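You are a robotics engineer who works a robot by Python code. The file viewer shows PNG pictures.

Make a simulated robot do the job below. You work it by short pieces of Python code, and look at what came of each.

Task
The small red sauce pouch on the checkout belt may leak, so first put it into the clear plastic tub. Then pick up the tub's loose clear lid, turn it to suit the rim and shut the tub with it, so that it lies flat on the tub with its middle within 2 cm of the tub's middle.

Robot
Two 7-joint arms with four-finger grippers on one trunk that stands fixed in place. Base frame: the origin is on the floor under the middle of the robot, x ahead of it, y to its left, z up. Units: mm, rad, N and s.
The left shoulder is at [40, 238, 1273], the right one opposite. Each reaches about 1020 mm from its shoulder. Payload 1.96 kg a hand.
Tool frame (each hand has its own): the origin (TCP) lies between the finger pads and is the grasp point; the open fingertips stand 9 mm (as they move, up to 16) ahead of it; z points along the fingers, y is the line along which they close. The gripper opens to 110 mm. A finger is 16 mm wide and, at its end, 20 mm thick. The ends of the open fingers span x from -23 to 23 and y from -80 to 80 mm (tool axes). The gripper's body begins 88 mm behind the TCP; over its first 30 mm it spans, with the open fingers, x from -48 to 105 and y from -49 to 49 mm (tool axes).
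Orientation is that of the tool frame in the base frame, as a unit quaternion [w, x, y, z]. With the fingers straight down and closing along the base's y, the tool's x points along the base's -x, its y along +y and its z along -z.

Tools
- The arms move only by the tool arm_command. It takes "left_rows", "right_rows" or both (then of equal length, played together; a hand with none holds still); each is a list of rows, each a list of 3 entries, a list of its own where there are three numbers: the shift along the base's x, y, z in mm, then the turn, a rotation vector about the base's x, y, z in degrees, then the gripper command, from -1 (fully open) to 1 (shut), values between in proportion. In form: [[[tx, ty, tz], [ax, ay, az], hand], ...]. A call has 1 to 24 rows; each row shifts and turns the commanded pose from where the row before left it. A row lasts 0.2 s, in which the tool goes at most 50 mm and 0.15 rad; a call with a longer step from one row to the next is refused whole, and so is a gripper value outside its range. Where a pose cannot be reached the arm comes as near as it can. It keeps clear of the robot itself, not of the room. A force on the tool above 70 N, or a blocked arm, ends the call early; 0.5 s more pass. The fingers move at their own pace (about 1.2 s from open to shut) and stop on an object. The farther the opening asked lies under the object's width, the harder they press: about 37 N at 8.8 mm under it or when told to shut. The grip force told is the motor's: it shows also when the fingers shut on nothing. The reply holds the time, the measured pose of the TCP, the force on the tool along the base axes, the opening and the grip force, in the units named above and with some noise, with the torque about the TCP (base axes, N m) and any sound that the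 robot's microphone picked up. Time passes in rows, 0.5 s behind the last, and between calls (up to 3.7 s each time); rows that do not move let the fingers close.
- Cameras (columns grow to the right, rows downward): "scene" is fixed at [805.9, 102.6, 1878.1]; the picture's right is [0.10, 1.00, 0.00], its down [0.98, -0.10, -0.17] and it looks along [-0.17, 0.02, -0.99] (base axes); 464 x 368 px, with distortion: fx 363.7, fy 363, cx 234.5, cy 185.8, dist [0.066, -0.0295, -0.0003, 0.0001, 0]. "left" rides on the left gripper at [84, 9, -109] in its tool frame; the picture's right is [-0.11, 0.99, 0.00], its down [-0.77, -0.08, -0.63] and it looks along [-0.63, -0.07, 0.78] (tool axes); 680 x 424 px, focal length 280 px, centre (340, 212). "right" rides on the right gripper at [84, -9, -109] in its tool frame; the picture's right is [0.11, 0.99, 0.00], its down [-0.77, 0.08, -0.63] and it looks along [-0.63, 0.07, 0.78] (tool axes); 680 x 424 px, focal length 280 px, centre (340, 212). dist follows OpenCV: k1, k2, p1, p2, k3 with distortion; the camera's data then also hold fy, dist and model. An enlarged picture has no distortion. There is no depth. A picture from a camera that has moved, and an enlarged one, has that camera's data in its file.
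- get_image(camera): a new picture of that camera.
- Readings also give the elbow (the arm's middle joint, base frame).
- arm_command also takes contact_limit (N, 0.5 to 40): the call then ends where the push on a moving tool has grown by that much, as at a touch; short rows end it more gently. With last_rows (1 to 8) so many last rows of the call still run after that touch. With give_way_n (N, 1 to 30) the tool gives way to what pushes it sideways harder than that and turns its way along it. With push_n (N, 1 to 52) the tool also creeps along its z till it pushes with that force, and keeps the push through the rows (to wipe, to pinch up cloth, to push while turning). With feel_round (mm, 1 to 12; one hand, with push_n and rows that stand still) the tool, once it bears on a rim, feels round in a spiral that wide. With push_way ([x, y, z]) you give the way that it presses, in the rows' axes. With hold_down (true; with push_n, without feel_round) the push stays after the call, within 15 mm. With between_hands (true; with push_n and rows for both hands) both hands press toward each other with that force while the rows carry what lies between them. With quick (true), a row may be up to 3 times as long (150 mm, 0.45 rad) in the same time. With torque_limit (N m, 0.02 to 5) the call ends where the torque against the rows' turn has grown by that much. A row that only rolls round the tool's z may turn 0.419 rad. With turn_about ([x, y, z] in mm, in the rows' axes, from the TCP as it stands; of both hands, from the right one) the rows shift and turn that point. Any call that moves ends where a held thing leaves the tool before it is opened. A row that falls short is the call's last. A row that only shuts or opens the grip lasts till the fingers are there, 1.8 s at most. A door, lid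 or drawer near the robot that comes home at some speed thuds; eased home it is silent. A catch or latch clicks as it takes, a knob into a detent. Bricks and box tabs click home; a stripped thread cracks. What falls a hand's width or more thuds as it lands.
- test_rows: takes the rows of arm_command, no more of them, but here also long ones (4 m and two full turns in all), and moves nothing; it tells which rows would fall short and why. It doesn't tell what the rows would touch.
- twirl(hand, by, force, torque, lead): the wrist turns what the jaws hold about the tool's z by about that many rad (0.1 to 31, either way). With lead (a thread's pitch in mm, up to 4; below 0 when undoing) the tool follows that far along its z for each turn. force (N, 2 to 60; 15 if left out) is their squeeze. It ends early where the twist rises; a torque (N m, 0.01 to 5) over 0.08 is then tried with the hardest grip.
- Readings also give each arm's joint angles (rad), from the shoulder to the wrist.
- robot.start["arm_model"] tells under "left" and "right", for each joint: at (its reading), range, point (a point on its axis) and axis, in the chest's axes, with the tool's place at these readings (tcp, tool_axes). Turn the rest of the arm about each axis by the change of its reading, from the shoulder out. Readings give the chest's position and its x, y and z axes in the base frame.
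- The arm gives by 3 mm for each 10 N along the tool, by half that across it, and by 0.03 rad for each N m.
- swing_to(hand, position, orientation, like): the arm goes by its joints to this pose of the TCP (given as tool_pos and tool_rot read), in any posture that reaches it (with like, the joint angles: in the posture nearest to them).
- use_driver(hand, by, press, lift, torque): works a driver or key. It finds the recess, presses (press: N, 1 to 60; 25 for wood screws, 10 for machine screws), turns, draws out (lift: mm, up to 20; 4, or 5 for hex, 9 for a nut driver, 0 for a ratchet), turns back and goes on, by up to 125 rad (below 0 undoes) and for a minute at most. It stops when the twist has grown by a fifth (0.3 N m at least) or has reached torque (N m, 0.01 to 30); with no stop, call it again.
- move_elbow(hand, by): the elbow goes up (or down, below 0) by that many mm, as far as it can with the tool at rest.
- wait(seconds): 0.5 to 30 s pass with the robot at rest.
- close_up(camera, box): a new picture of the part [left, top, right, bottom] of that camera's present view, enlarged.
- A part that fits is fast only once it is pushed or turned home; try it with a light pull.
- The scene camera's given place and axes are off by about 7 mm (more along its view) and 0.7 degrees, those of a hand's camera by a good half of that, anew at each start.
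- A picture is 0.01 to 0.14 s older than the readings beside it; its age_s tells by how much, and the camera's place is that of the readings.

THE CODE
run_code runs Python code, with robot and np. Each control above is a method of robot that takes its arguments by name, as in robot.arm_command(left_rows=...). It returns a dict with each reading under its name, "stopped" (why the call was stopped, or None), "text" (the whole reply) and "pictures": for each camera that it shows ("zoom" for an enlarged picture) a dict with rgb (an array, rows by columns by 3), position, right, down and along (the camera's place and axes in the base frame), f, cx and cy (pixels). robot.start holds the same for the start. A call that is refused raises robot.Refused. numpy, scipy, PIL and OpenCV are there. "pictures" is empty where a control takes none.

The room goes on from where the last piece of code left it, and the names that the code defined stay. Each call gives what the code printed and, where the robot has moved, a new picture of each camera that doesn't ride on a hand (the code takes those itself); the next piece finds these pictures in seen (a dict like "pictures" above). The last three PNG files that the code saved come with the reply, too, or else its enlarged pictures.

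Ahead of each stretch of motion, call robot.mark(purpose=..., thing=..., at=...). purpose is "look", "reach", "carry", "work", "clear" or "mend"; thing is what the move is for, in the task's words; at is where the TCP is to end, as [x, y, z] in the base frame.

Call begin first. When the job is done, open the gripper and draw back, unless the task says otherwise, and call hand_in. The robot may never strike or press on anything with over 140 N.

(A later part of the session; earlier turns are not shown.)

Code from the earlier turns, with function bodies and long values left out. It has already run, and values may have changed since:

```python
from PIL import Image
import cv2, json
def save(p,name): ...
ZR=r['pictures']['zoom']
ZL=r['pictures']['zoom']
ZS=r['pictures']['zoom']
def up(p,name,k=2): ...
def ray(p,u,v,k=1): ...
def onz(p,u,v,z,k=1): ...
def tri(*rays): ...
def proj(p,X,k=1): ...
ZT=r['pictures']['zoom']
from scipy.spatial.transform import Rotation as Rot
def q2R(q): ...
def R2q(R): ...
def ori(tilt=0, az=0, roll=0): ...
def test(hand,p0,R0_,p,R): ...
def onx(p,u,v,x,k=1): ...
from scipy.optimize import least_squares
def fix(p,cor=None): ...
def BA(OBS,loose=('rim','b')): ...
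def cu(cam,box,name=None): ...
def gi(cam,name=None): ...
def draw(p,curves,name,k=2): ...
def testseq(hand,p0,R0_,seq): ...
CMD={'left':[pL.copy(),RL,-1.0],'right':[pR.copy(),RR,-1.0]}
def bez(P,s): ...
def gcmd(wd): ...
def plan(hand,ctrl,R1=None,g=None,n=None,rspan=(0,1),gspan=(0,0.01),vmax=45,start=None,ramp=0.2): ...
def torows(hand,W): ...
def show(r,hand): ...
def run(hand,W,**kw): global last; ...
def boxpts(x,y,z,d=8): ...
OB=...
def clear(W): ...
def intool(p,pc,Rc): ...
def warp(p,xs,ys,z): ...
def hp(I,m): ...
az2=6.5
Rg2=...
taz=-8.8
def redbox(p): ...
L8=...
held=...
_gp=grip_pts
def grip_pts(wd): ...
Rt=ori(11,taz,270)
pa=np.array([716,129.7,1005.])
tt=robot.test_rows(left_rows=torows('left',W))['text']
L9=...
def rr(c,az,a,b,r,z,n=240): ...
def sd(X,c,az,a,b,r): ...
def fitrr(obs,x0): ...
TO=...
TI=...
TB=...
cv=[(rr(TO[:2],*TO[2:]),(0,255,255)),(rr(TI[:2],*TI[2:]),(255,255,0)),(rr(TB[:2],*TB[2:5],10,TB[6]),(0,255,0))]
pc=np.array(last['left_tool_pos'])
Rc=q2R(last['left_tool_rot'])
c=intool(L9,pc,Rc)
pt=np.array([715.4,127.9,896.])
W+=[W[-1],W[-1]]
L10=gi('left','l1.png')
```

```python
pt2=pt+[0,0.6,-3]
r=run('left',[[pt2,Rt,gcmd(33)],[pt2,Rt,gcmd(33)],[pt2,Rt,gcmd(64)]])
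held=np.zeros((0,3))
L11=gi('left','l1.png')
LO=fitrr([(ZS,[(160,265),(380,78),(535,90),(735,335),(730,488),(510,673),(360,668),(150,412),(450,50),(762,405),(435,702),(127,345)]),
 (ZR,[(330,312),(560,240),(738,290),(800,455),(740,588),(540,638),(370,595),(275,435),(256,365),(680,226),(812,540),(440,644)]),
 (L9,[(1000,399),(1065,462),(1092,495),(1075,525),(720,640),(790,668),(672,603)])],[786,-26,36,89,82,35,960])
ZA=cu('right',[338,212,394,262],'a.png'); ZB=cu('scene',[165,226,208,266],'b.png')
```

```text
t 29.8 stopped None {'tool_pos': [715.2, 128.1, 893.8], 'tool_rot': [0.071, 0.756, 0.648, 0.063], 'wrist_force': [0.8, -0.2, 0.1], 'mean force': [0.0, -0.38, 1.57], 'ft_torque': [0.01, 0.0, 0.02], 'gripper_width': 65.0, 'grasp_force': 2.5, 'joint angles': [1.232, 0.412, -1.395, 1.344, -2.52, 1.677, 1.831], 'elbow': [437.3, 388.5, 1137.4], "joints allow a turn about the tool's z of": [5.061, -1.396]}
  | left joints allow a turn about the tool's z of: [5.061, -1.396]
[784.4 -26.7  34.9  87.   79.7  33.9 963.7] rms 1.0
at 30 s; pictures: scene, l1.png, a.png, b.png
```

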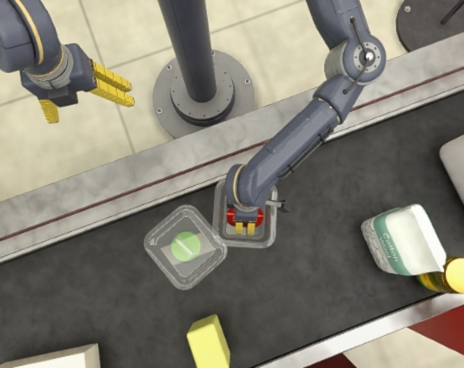

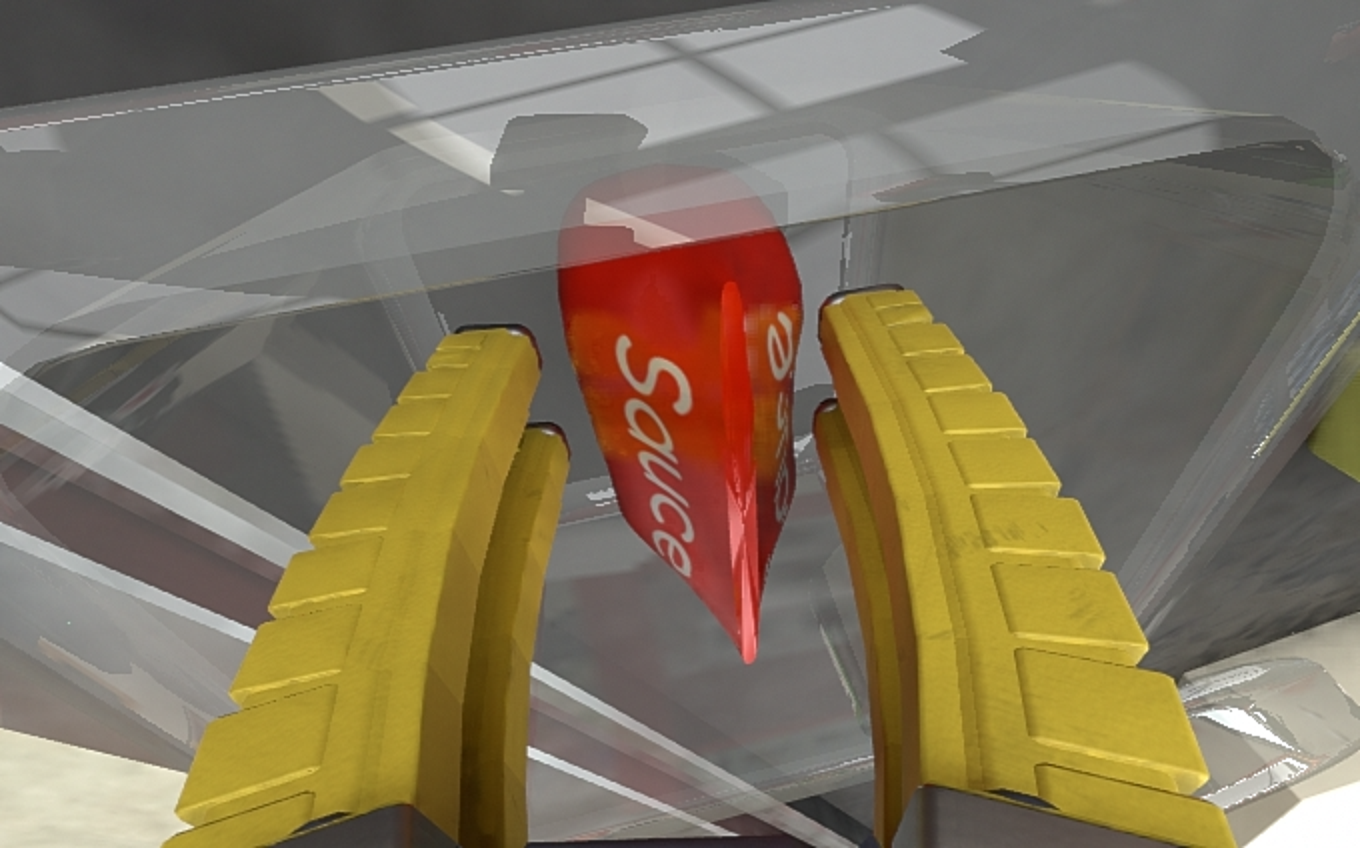

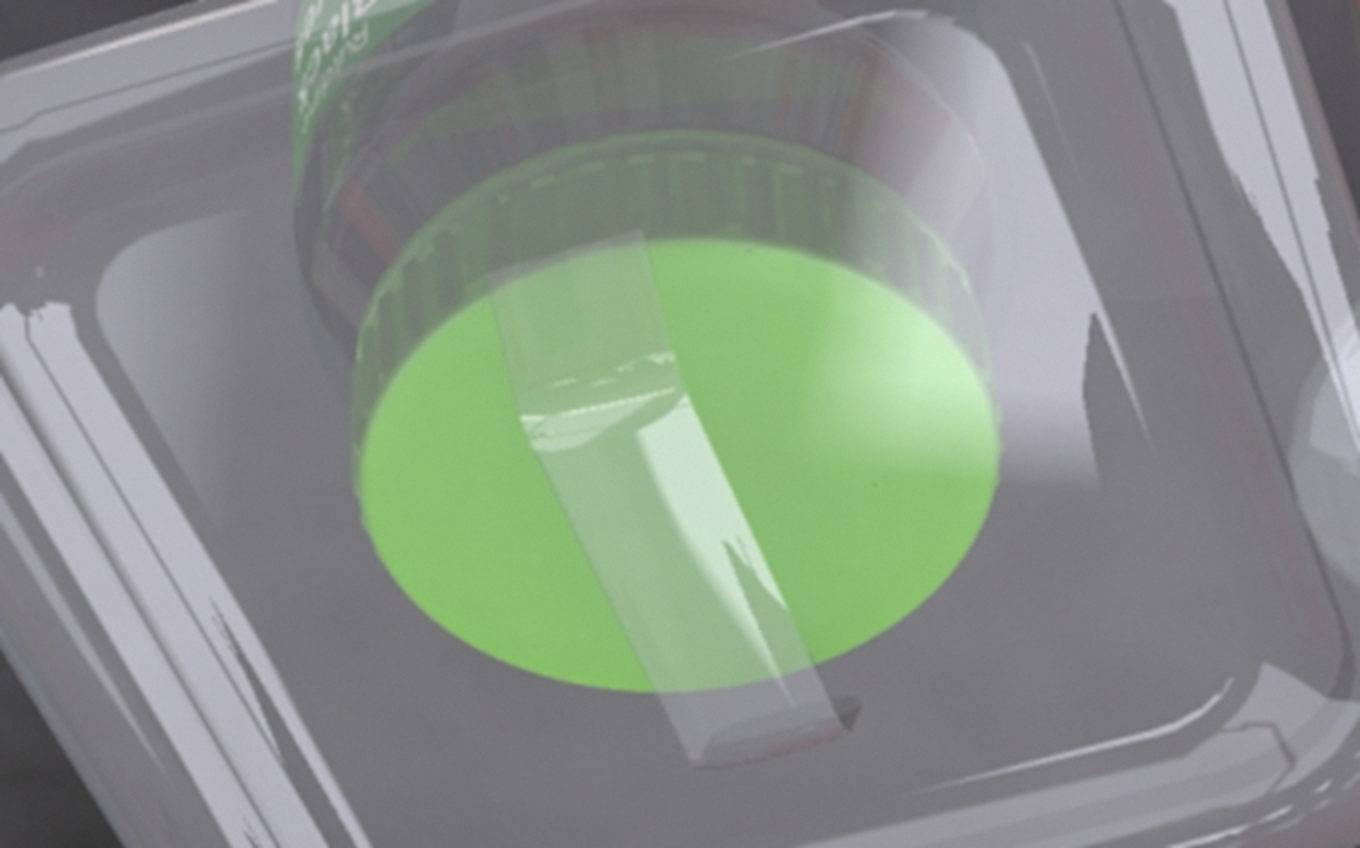

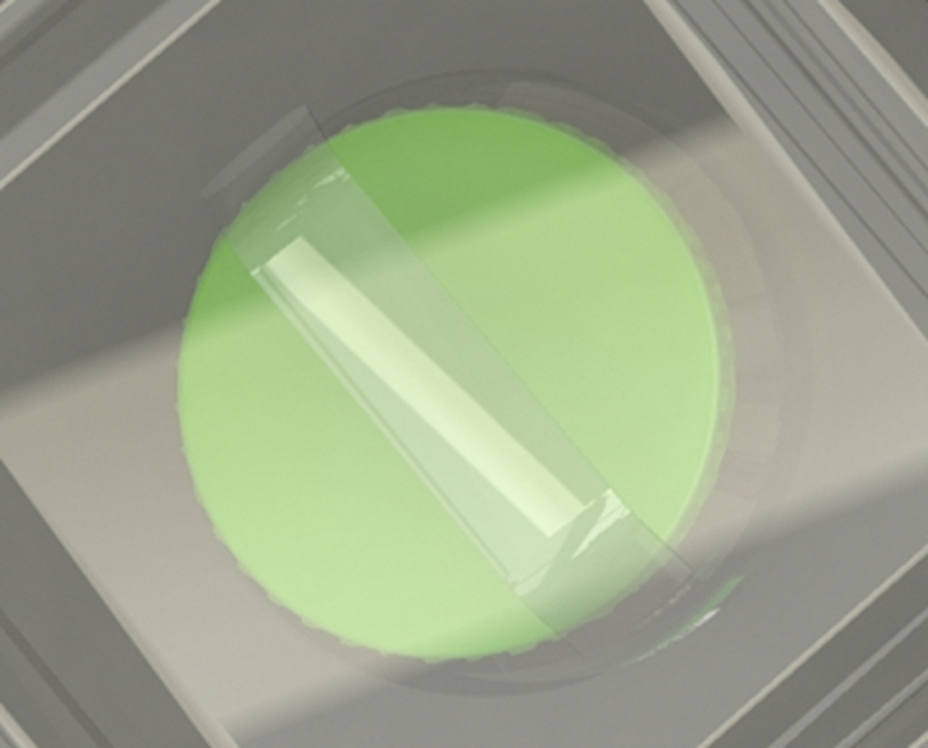

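```python
fa,fb=fix(ZA),fix(ZB)
print(tri(ray(fa,487,277,2),ray(fb,203,193,2)),tri(ray(fa,642,231,2),ray(fb,305,105,2)),tri(ray(fa,860,700,2),ray(fb,692,572,2)))
print(tri(ray(fa,533,447,2),ray(fb,251,272,2)),tri(ray(fa,697,765,2),ray(fb,530,610,2)))
lidc=np.array([784.4,-26.7,0]); laz=34.9
for tilt in (3,4,5,6,7):
    Rl=ori(tilt,laz,180)
    print(tilt,testseq('left',pt2,Rt,[([712,128,1000],Rt),(lidc+[0,0,1025],Rl),(lidc+[0,0,970],Rl),(lidc+[0,0,1000],Rl),([713.5,128.4,1000],ori(tilt,-8.7,180)),([713.5,128.4,958],ori(tilt,-8.7,180))]))
```

```text
(array([757. , -56.8, 963.4]), [0.3, 0.3]) (array([746.7, -42.5, 963.3]), [0.3, 0.3]) (array([812.5,   3.8, 962.2]), [0.2, 0.2])
(array([768.4, -49.1, 976.2]), [0.3, 0.3]) (array([815.1, -16.3, 974.2]), [0.2, 0.2])
3 every row is in reach
4 every row is in reach
5 every row is in reach
6 every row is in reach
7 every row is in reach
at 30 s; pictures: scene
```

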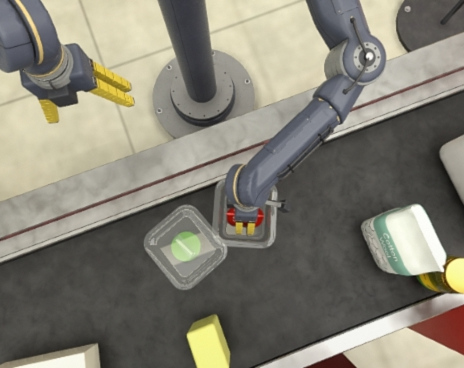

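```python
Rl=ori(3,laz,180); pup=np.array([714,126,995.])
robot.mark(purpose='clear',thing='small red sauce pouch',at=[float(x) for x in pup])
W=plan('left',[[714.5,128.3,960],pup],vmax=24,ramp=0.3)
r=run('left',W)
L12=gi('left','a.png'); ZL12=cu('left',[320,220,480,350])
if not r['stopped']:
    pl0=lidc+[0,0,1012]
    W=plan('left',[[718,112,1035],lidc+[-8,12,1055],pl0],Rl,g=gcmd(44),gspan=(0.3,0.31),vmax=36,ramp=0.3)
    tt=robot.test_rows(left_rows=torows('left',W))['text']; c=clear(W); print(len(W),c,tt)
    if 'every' in tt and min(c.values())>=10:
        robot.mark(purpose='reach',thing="tub's loose clear lid",at=[784.4,-26.7,976])
        r=run('left',W)
        L13=gi('left','l1.png'); ZR13=cu('right',[315,195,415,290],'b.png')
```

```text
t 31.6 stopped None {'tool_pos': [713.2, 126.6, 995.5], 'tool_rot': [0.071, 0.756, 0.648, 0.063], 'wrist_force': [0.4, -0.9, 0.8], 'ft_torque': [-0.02, -0.02, 0.0], 'gripper_width': 65.0, 'grasp_force': 2.1, 'joint angles': [1.384, 0.436, -1.395, 1.419, -2.464, 1.826, 1.805], 'elbow': [451.5, 397.1, 1201.3], "joints allow a turn about the tool's z of": [5.061, -1.396]}
  | left joints allow a turn about the tool's z of: [5.061, -1.396]
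7 {'tub': 36, 'lid': 21, 'bag': 217, 'belt': 131, 'yellow': 129} every row is in reach
t 34.5 stopped None {'tool_pos': [784.4, -26.8, 1013.5], 'tool_rot': [-0.008, 0.954, 0.299, 0.023], 'wrist_force': [0.4, 1.0, -0.2], 'ft_torque': [-0.06, 0.04, -0.01], 'gripper_width': 45.0, 'grasp_force': 3.3, 'joint angles': [1.531, -0.187, -1.592, 0.38, -2.194, 1.829, 0.6], 'elbow': [465.8, 126.3, 1255.0], "joints allow a turn about the tool's z of": [3.665, -2.443]}
  | left joints allow a turn about the tool's z of: [3.665, -2.443]
at 35 s; pictures: scene, a.png, l1.png, b.png
```

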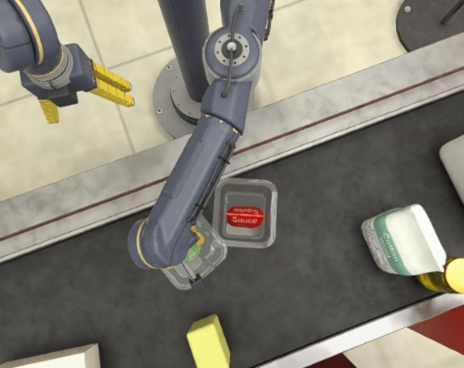

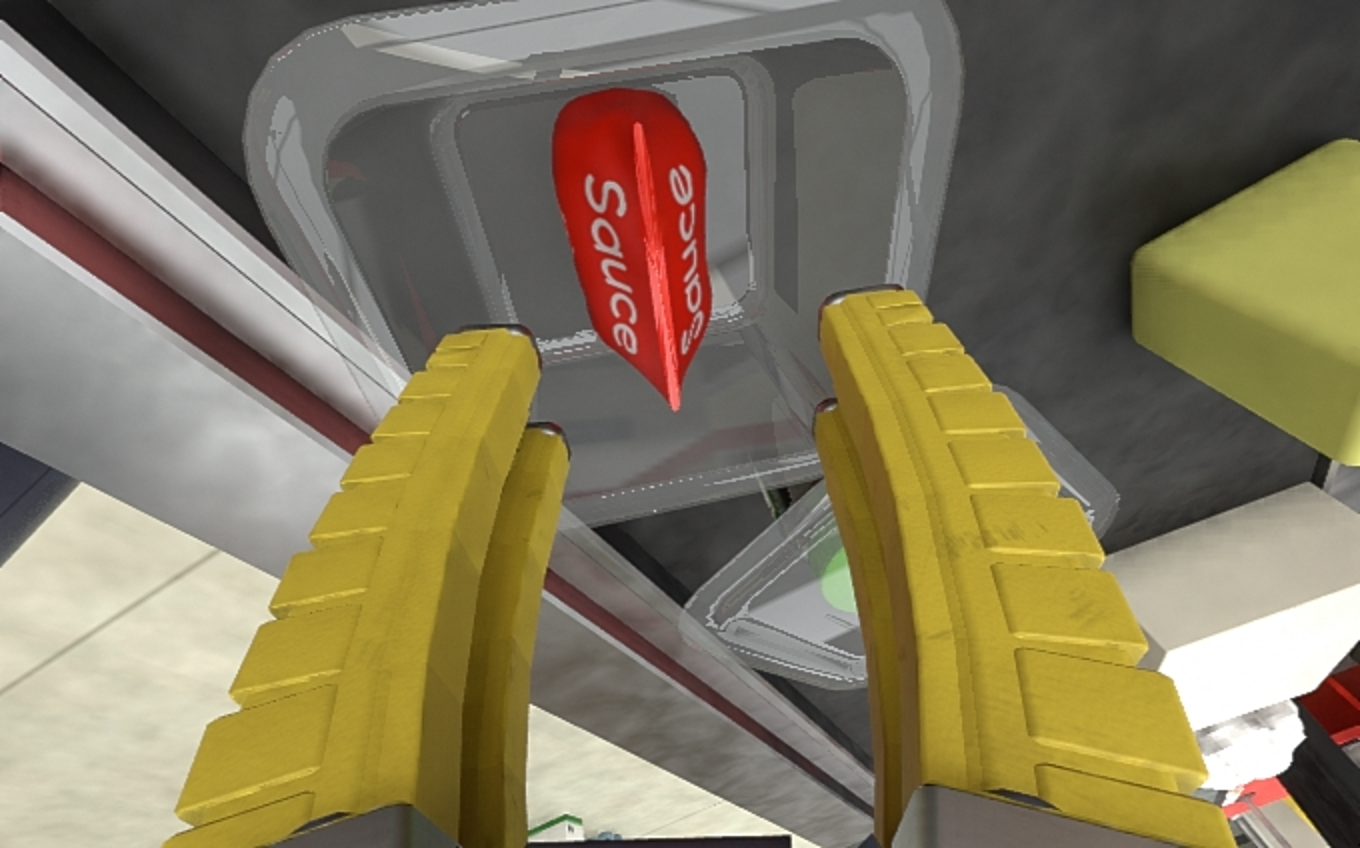

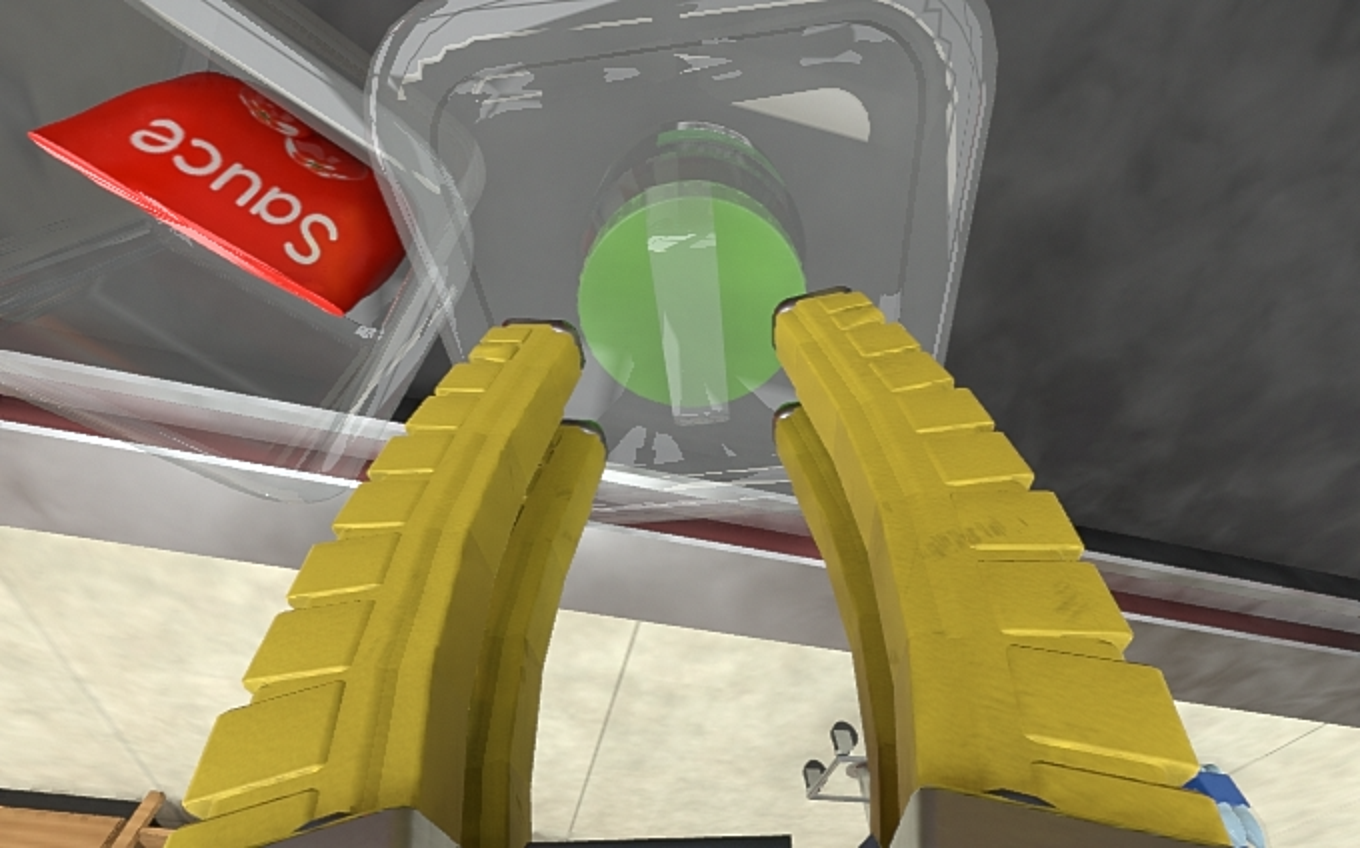

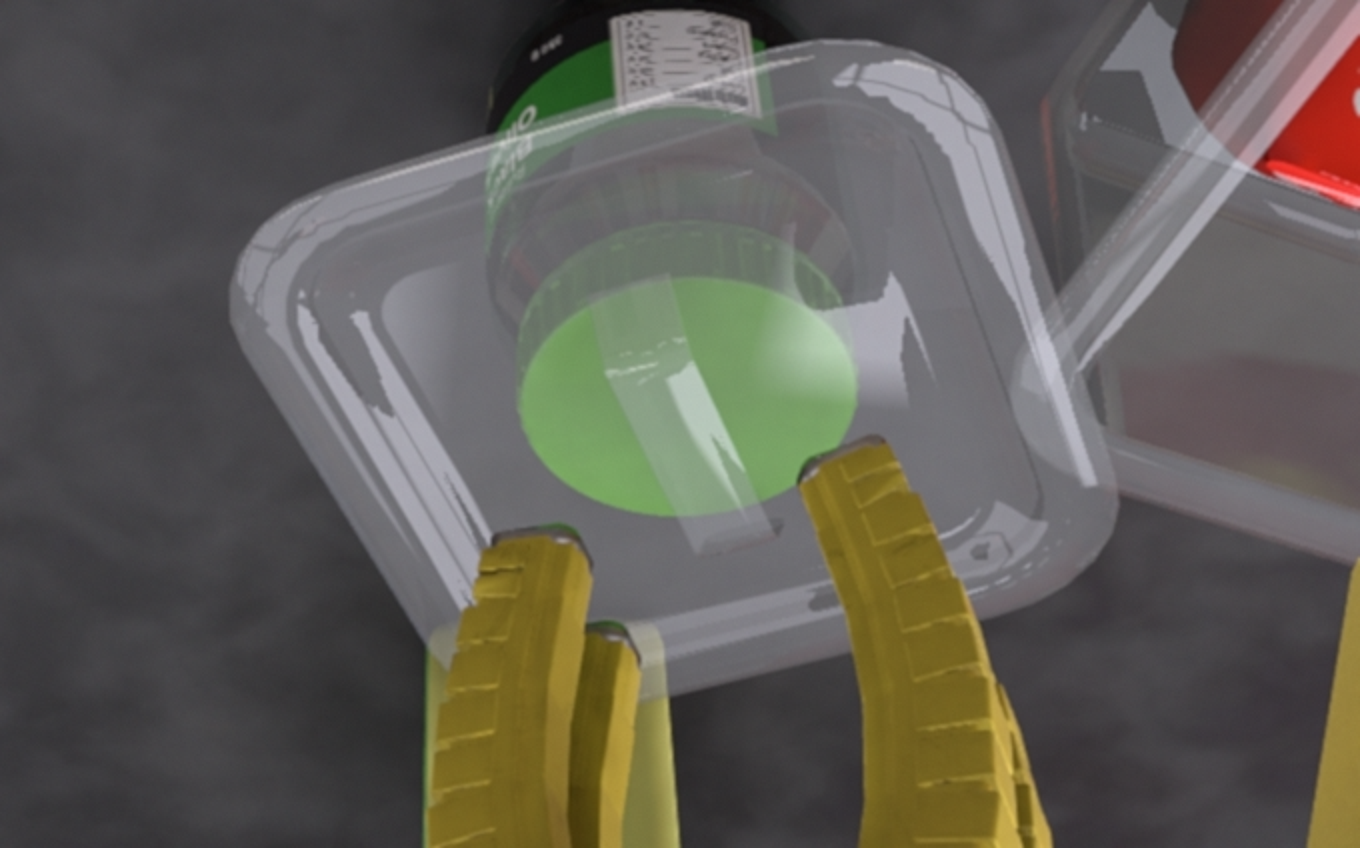

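```python
ZH=cu('left',[280,70,410,230])
im=np.asarray(ZH['rgb']).astype(float); im=np.clip((im-90)*2.4,0,255).astype(np.uint8); Image.fromarray(cv2.resize(im,None,fx=2,fy=2,interpolation=cv2.INTER_CUBIC)).save('a.png')
LO=fitrr([(ZS,[(160,265),(380,78),(535,90),(735,335),(730,488),(510,673),(360,668),(150,412),(450,50),(762,405),(435,702),(127,345)]),
 (ZR,[(330,312),(560,240),(738,290),(800,455),(740,588),(540,638),(370,595),(275,435),(256,365),(680,226),(812,540),(440,644)]),
 (L12,[(1040,417),(1100,475),(1119,505),(740,660),(810,688),(682,615),(730,565),(800,505)]),
 (L13,[(997,60),(975,220),(950,350),(363,100),(385,35),(400,230),(440,340)])],[786,-26,36,89,82,35,960])
draw(L13,[(rr(LO[:2],*LO[2:]),(0,255,255)),(rr(TO[:2],*TO[2:]),(255,255,0))],'b.png')
ZT2=cu('scene',[200,170,300,255]); draw(ZT2,cv,'c.png')
```

```text
[784.6 -27.   34.8  87.4  80.   35.4 964.2] rms 1.05
at 35 s; pictures: a.png, b.png, c.png
```

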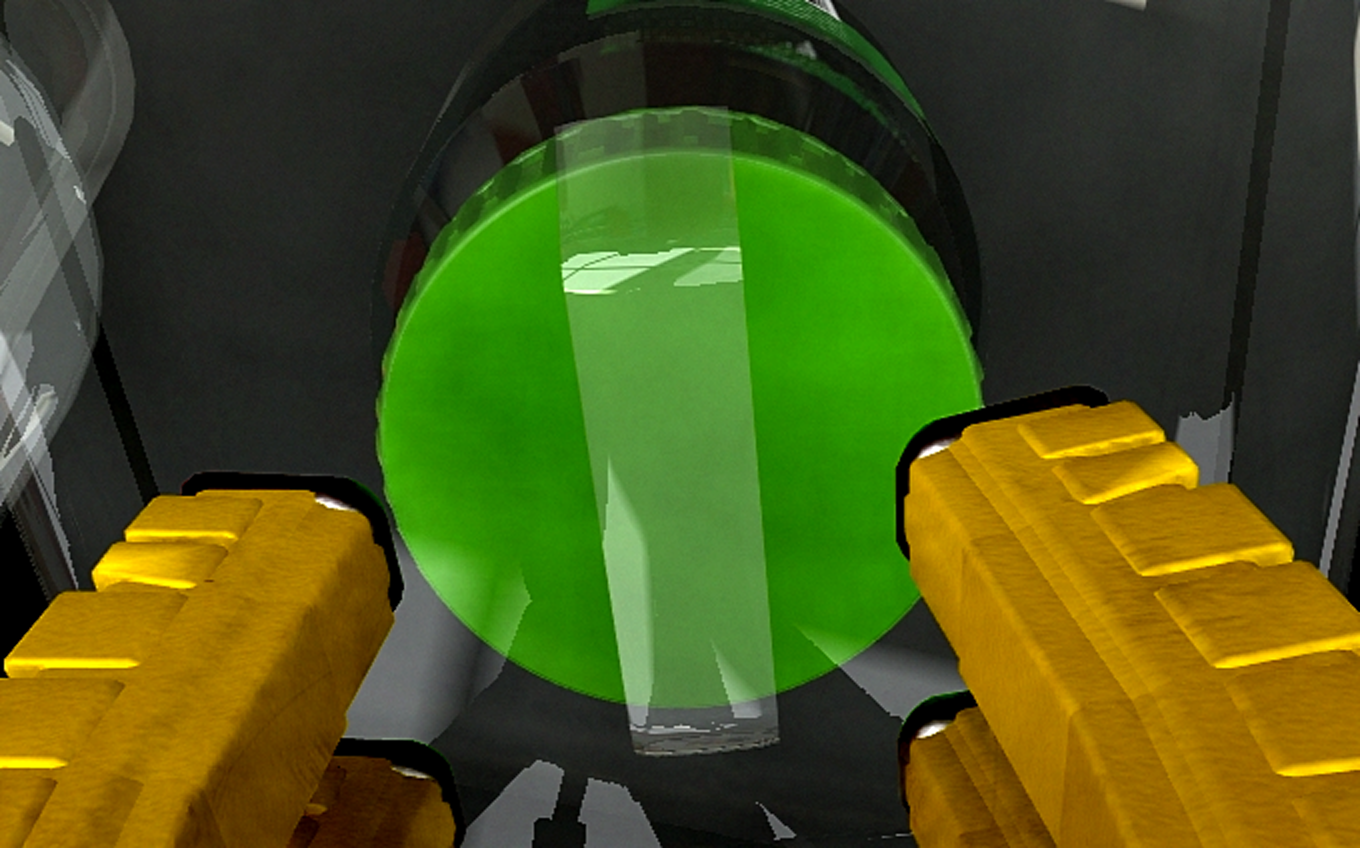

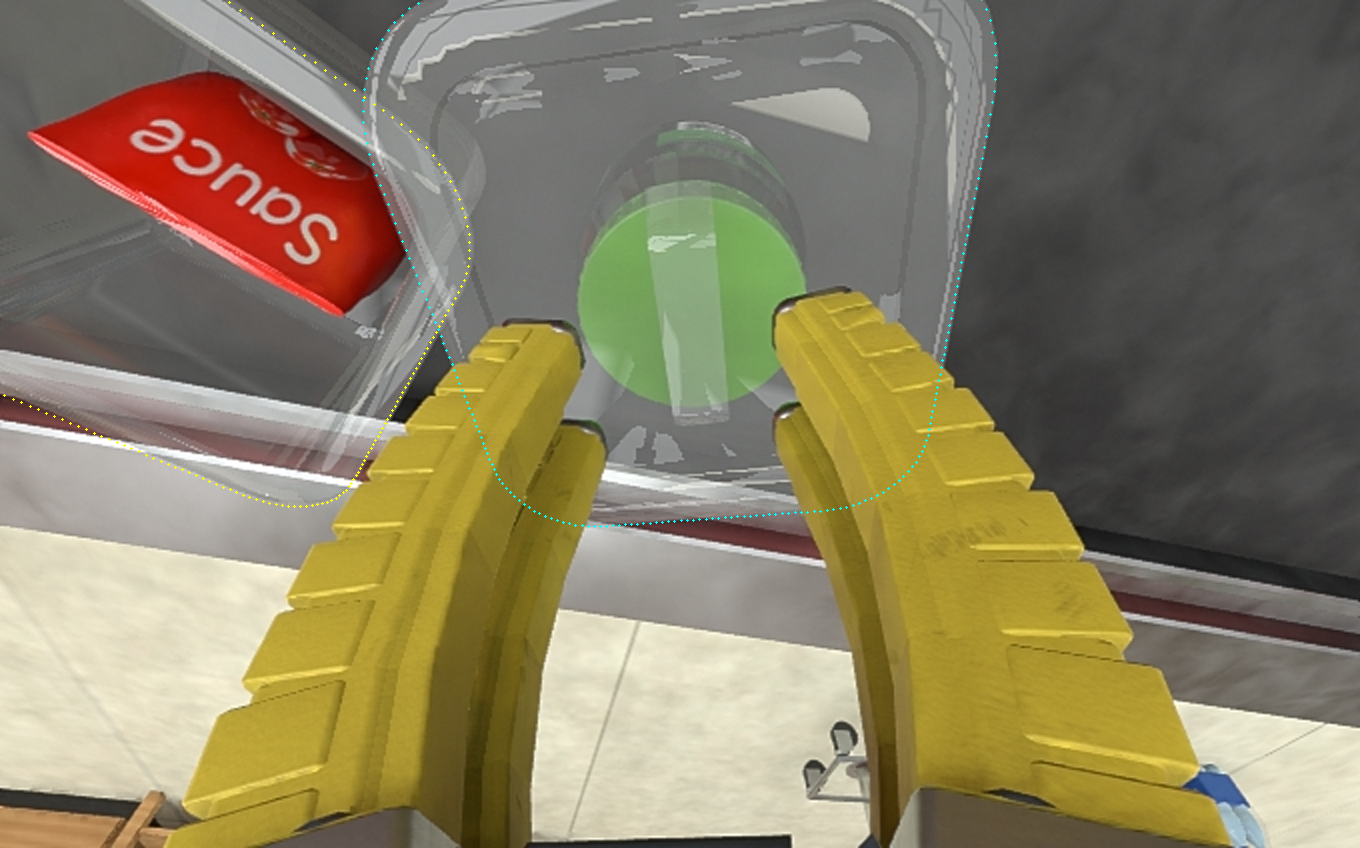

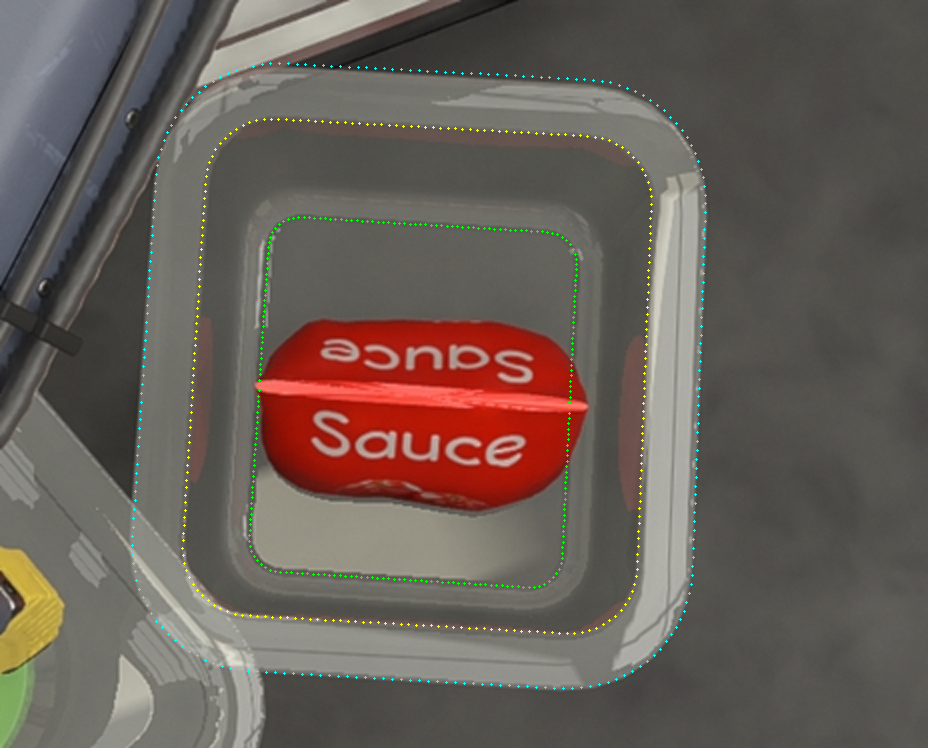

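```python
fh=fix(ZH); RZ=Rot.from_euler('z',-34.8,degrees=True); lc=np.array([784.6,-27,0])
def ll(X): return RZ.apply(X-lc).round(1)
print('far base',tri(ray(fh,555,128,2),ray(fa,860,700,2),ray(fb,692,572,2)))
for z in (961,963,965): print('base',ll(onz(fh,555,128,z,2)),ll(onz(fh,727,106,z,2)),'|',ll(onz(fa,487,277,z,2)),ll(onz(fa,642,231,z,2)))
for z in (974,976,978,980): print('top',[ll(onz(fh,u,v,z,2))[:2] for u,v in[(564,292),(744,280),(598,520),(761,500),(630,735),(777,725)]],'|',[ll(onz(fa,u,v,z,2))[:2] for u,v in[(533,447),(690,402),(690,752),(838,722)]])
print('scene top',[ll(onz(fb,u,v,977,2))[:2] for u,v in[(251,272),(512,582),(611,490)]])
# cap
for z in (956,958,960):
    print(z,[np.linalg.norm(ll(onz(fh,u,v,z,2))[:2]).round(1) for u,v in[(660,151),(381,440),(976,385),(700,705)]],[np.linalg.norm(ll(onz(fb,u,v,z,2))[:2]).round(1) for u,v in[(455,108),(182,385),(720,385),(450,656)]])
pc=np.array(last['left_tool_pos']);Rc=q2R(last['left_tool_rot'])
c=intool(ZR13,pc,Rc); print('tips from right cam',[onx(c,u,v,-22,2) for u,v in[(497,532),(565,528),(878,436),(815,458)]])
c=intool(ZH,pc,Rc); print('tips from hand cam',[onx(c,u,v,22,2) for u,v in[(197,473),(345,477),(1085,386),(935,422)]])
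```

```text
far base (array([812.6,   3.2, 962.2]), [1.3, 0.5, 0.9])
base [ 39.5   7.6 961. ] [ 39.8 -10.5 961. ] | [-37.6  -9.6 961. ] [-37.9   8.1 961. ]
base [ 40.    7.4 963. ] [ 40.3 -10.4 963. ] | [-39.4  -9.1 963. ] [-39.7   8.6 963. ]
base [ 40.5   7.3 965. ] [ 40.7 -10.4 965. ] | [-41.1  -8.6 965. ] [-41.4   9.  965. ]
top [array([26.6,  7.8]), array([ 25.9, -10.7]), array([0.3, 7.7]), array([  0.9, -10.9]), array([-29.8,   7.5]), array([-30.2, -10.9])] | [array([-23.8,  -9.8]), array([-24.1,   8.1]), array([29. , -8.9]), array([30.3,  8.3])]
top [array([27.3,  7.6]), array([ 26.6, -10.7]), array([1.3, 7.5]), array([  1.9, -10.8]), array([-28.4,   7.3]), array([-28.7, -10.8])] | [array([-25.7,  -9.2]), array([-26. ,   8.5]), array([26.8, -8.4]), array([28.1,  8.8])]
top [array([27.9,  7.4]), array([ 27.3, -10.6]), array([2.4, 7.3]), array([  2.9, -10.8]), array([-27. ,   7.1]), array([-27.3, -10.8])] | [array([-27.6,  -8.7]), array([-27.9,   9. ]), array([24.6, -7.8]), array([25.9,  9.2])]
top [array([28.6,  7.2]), array([ 27.9, -10.6]), array([3.4, 7.1]), array([  3.9, -10.7]), array([-25.6,   6.9]), array([-25.9, -10.7])] | [array([-29.5,  -8.1]), array([-29.8,   9.4]), array([22.4, -7.3]), array([23.7,  9.7])]
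scene top [array([-25.7,  -8.5]), array([27.1, -7.6]), array([26.4,  9.5])]
956 [np.float64(34.9), np.float64(34.9), np.float64(37.9), np.float64(38.5)] [np.float64(36.3), np.float64(35.4), np.float64(36.2), np.float64(35.7)]
958 [np.float64(35.4), np.float64(34.6), np.float64(37.8), np.float64(37.1)] [np.float64(36.2), np.float64(35.1), np.float64(36.4), np.float64(35.6)]
960 [np.float64(35.9), np.float64(34.2), np.float64(37.5), np.float64(35.7)] [np.float64(36.1), np.float64(34.7), np.float64(36.7), np.float64(35.6)]
tips from right cam [array([-22. ,  36.5,   9.3]), array([-22. ,  22.2,   5.6]), array([-22. , -41.6,   8.4]), array([-22. , -28.9,   6.9])]
tips from hand cam [array([ 22. , -40.5,  13.6]), array([ 22. , -26.1,  10.1]), array([22. , 39.6, 13.6]), array([22. , 25.9,  9.6])]
at 35 s; pictures: none, as the robot has not moved
```

```python
hc=np.array([785.3,-28.1,0])
for tilt in (1,1.5,2,2.5,3):
    Rl=ori(tilt,34.8,180)
    tt=testseq('left',CMD['left'][0],CMD['left'][1],[(hc+[0,0,984],Rl),(hc+[1.5,-0.5,972],Rl)]); print(tilt,tt)
    if 'every' in tt: break
tiltL=min(3,tilt+0.5); Rl=ori(tiltL,34.8,180)
robot.mark(purpose='reach',thing="tub's loose clear lid",at=[785.3,-28.1,976])
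W=plan('left',[hc+[0,0,1000],hc+[0,0,983]],Rl,g=gcmd(29),vmax=10,ramp=0.4)
r=run('left',W)
L14=gi('left','a.png')
if not r['stopped'] and r['left_wrist_force'][2]<2.5:
    r=run('left',[[hc+[0,0,z],Rl,gcmd(29)] for z in np.arange(982,970.5,-1)],contact_limit=2)
L15=gi('left','l1.png'); ZR15=cu('right',[325,200,405,275],'b.png')
```

```text
1 left hand would fall short: row 1 (row 1: the arm is stretched; short by 6.0 mm and 0.0 rad; no clear posture reaches the last pose from here; it does with the tool turned by [-0.087, -0.524, 0.0] rad about the base axes)
1.5 left hand would fall short: row 2 (row 2: the arm is stretched; short by 13.0 mm and 0.0 rad; no clear posture reaches the last pose from here; it does with the tool turned by [-0.087, -0.524, -0.017] rad about the base axes)
2 left hand would fall short: row 2 (row 2: the arm is stretched; short by 11.0 mm and 0.0 rad; no clear posture reaches the last pose from here; it does with the tool turned by [-0.087, -0.524, -0.017] rad about the base axes)
2.5 every row is in reach
t 36.4 stopped None {'tool_pos': [785.2, -29.2, 983.8], 'tool_rot': [-0.007, 0.954, 0.299, 0.023], 'wrist_force': [0.7, 0.0, -0.5], 'ft_torque': [0.04, 0.01, 0.0], 'gripper_width': 30.0, 'grasp_force': 4.2, 'joint angles': [1.489, -0.239, -1.59, 0.265, -2.187, 1.777, 0.565], 'elbow': [462.2, 102.1, 1237.2], "joints allow a turn about the tool's z of": [3.491, -2.443]}
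  | left joints allow a turn about the tool's z of: [3.491, -2.443]
t 39.5 stopped stopped in row 9 (left hand): the force on the tool changed by as much as was asked; the commanded pose now lies on the row's line, as far along as the tool got {'tool_pos': [785.6, -27.9, 977.2], 'tool_rot': [-0.009, 0.954, 0.299, 0.025], 'wrist_force': [0.7, -0.4, 1.2], 'ft_torque': [0.02, 0.0, -0.01], 'gripper_width': 30.0, 'grasp_force': 3.7, 'joint angles': [1.482, -0.234, -1.59, 0.274, -2.189, 1.766, 0.576], 'elbow': [461.6, 106.3, 1236.4], "joints allow a turn about the tool's z of": [3.491, -2.443]}
  | left joints allow a turn about the tool's z of: [3.491, -2.443]
  | stopped in row 9 (left hand): the force on the tool changed by as much as was asked; the commanded pose now lies on the row's line, as far along as the tool got
at 40 s; pictures: scene, a.png, l1.png, b.png
```

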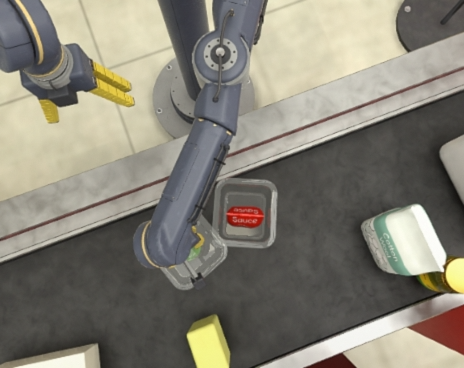

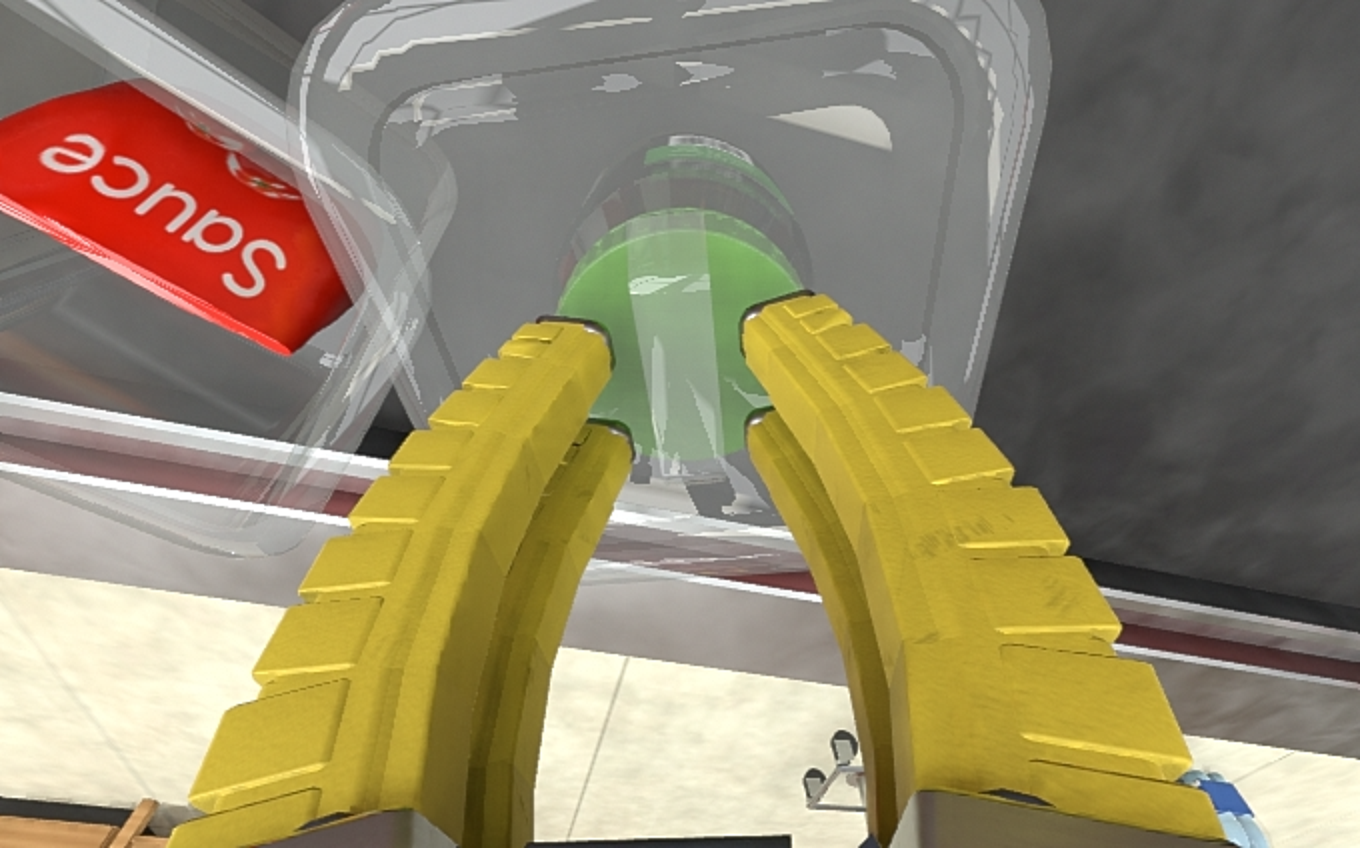

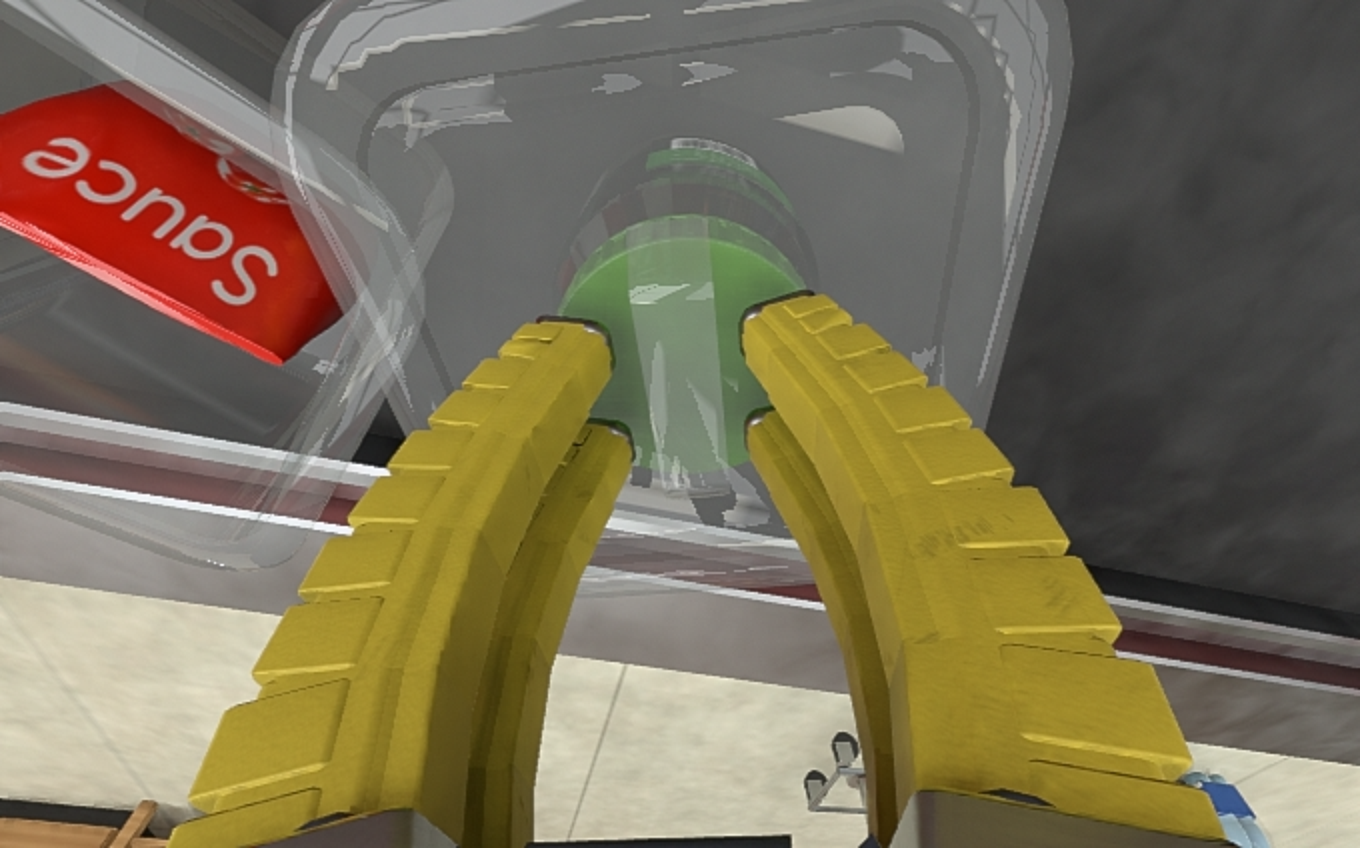

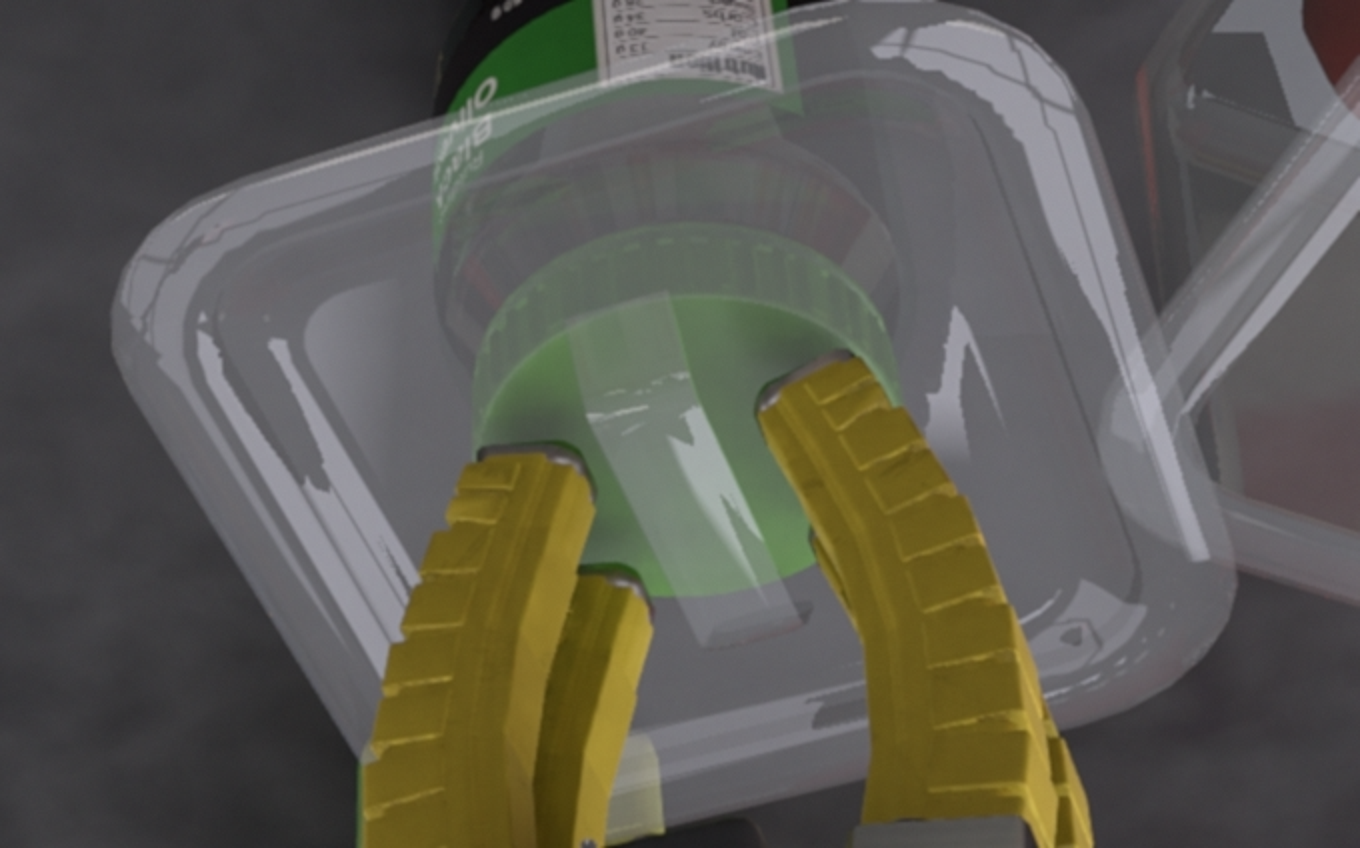

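```python
p0,R0c,_=CMD['left']
pk=p0+[-0.4,0.6,-1.0]
r=run('left',[[pk,R0c,gcmd(9)],[pk,R0c,gcmd(9)],[pk,R0c,gcmd(9)]])
L16=gi('left','l1.png'); ZR16=cu('right',[325,200,405,275],'b.png')
```

```text
t 40.7 stopped None {'tool_pos': [784.6, -28.1, 977.9], 'tool_rot': [-0.008, 0.954, 0.3, 0.023], 'wrist_force': [-0.1, 0.0, 0.0], 'mean force': [-0.3, -0.43, 0.62], 'ft_torque': [0.01, 0.04, -0.03], 'gripper_width': 16.5, 'grasp_force': 22.0, 'joint angles': [1.482, -0.227, -1.59, 0.284, -2.189, 1.766, 0.581], 'elbow': [459.7, 105.0, 1236.5], "joints allow a turn about the tool's z of": [3.491, -2.443]}
  | left joints allow a turn about the tool's z of: [3.491, -2.443]
at 42 s; pictures: scene, l1.png, b.png
```

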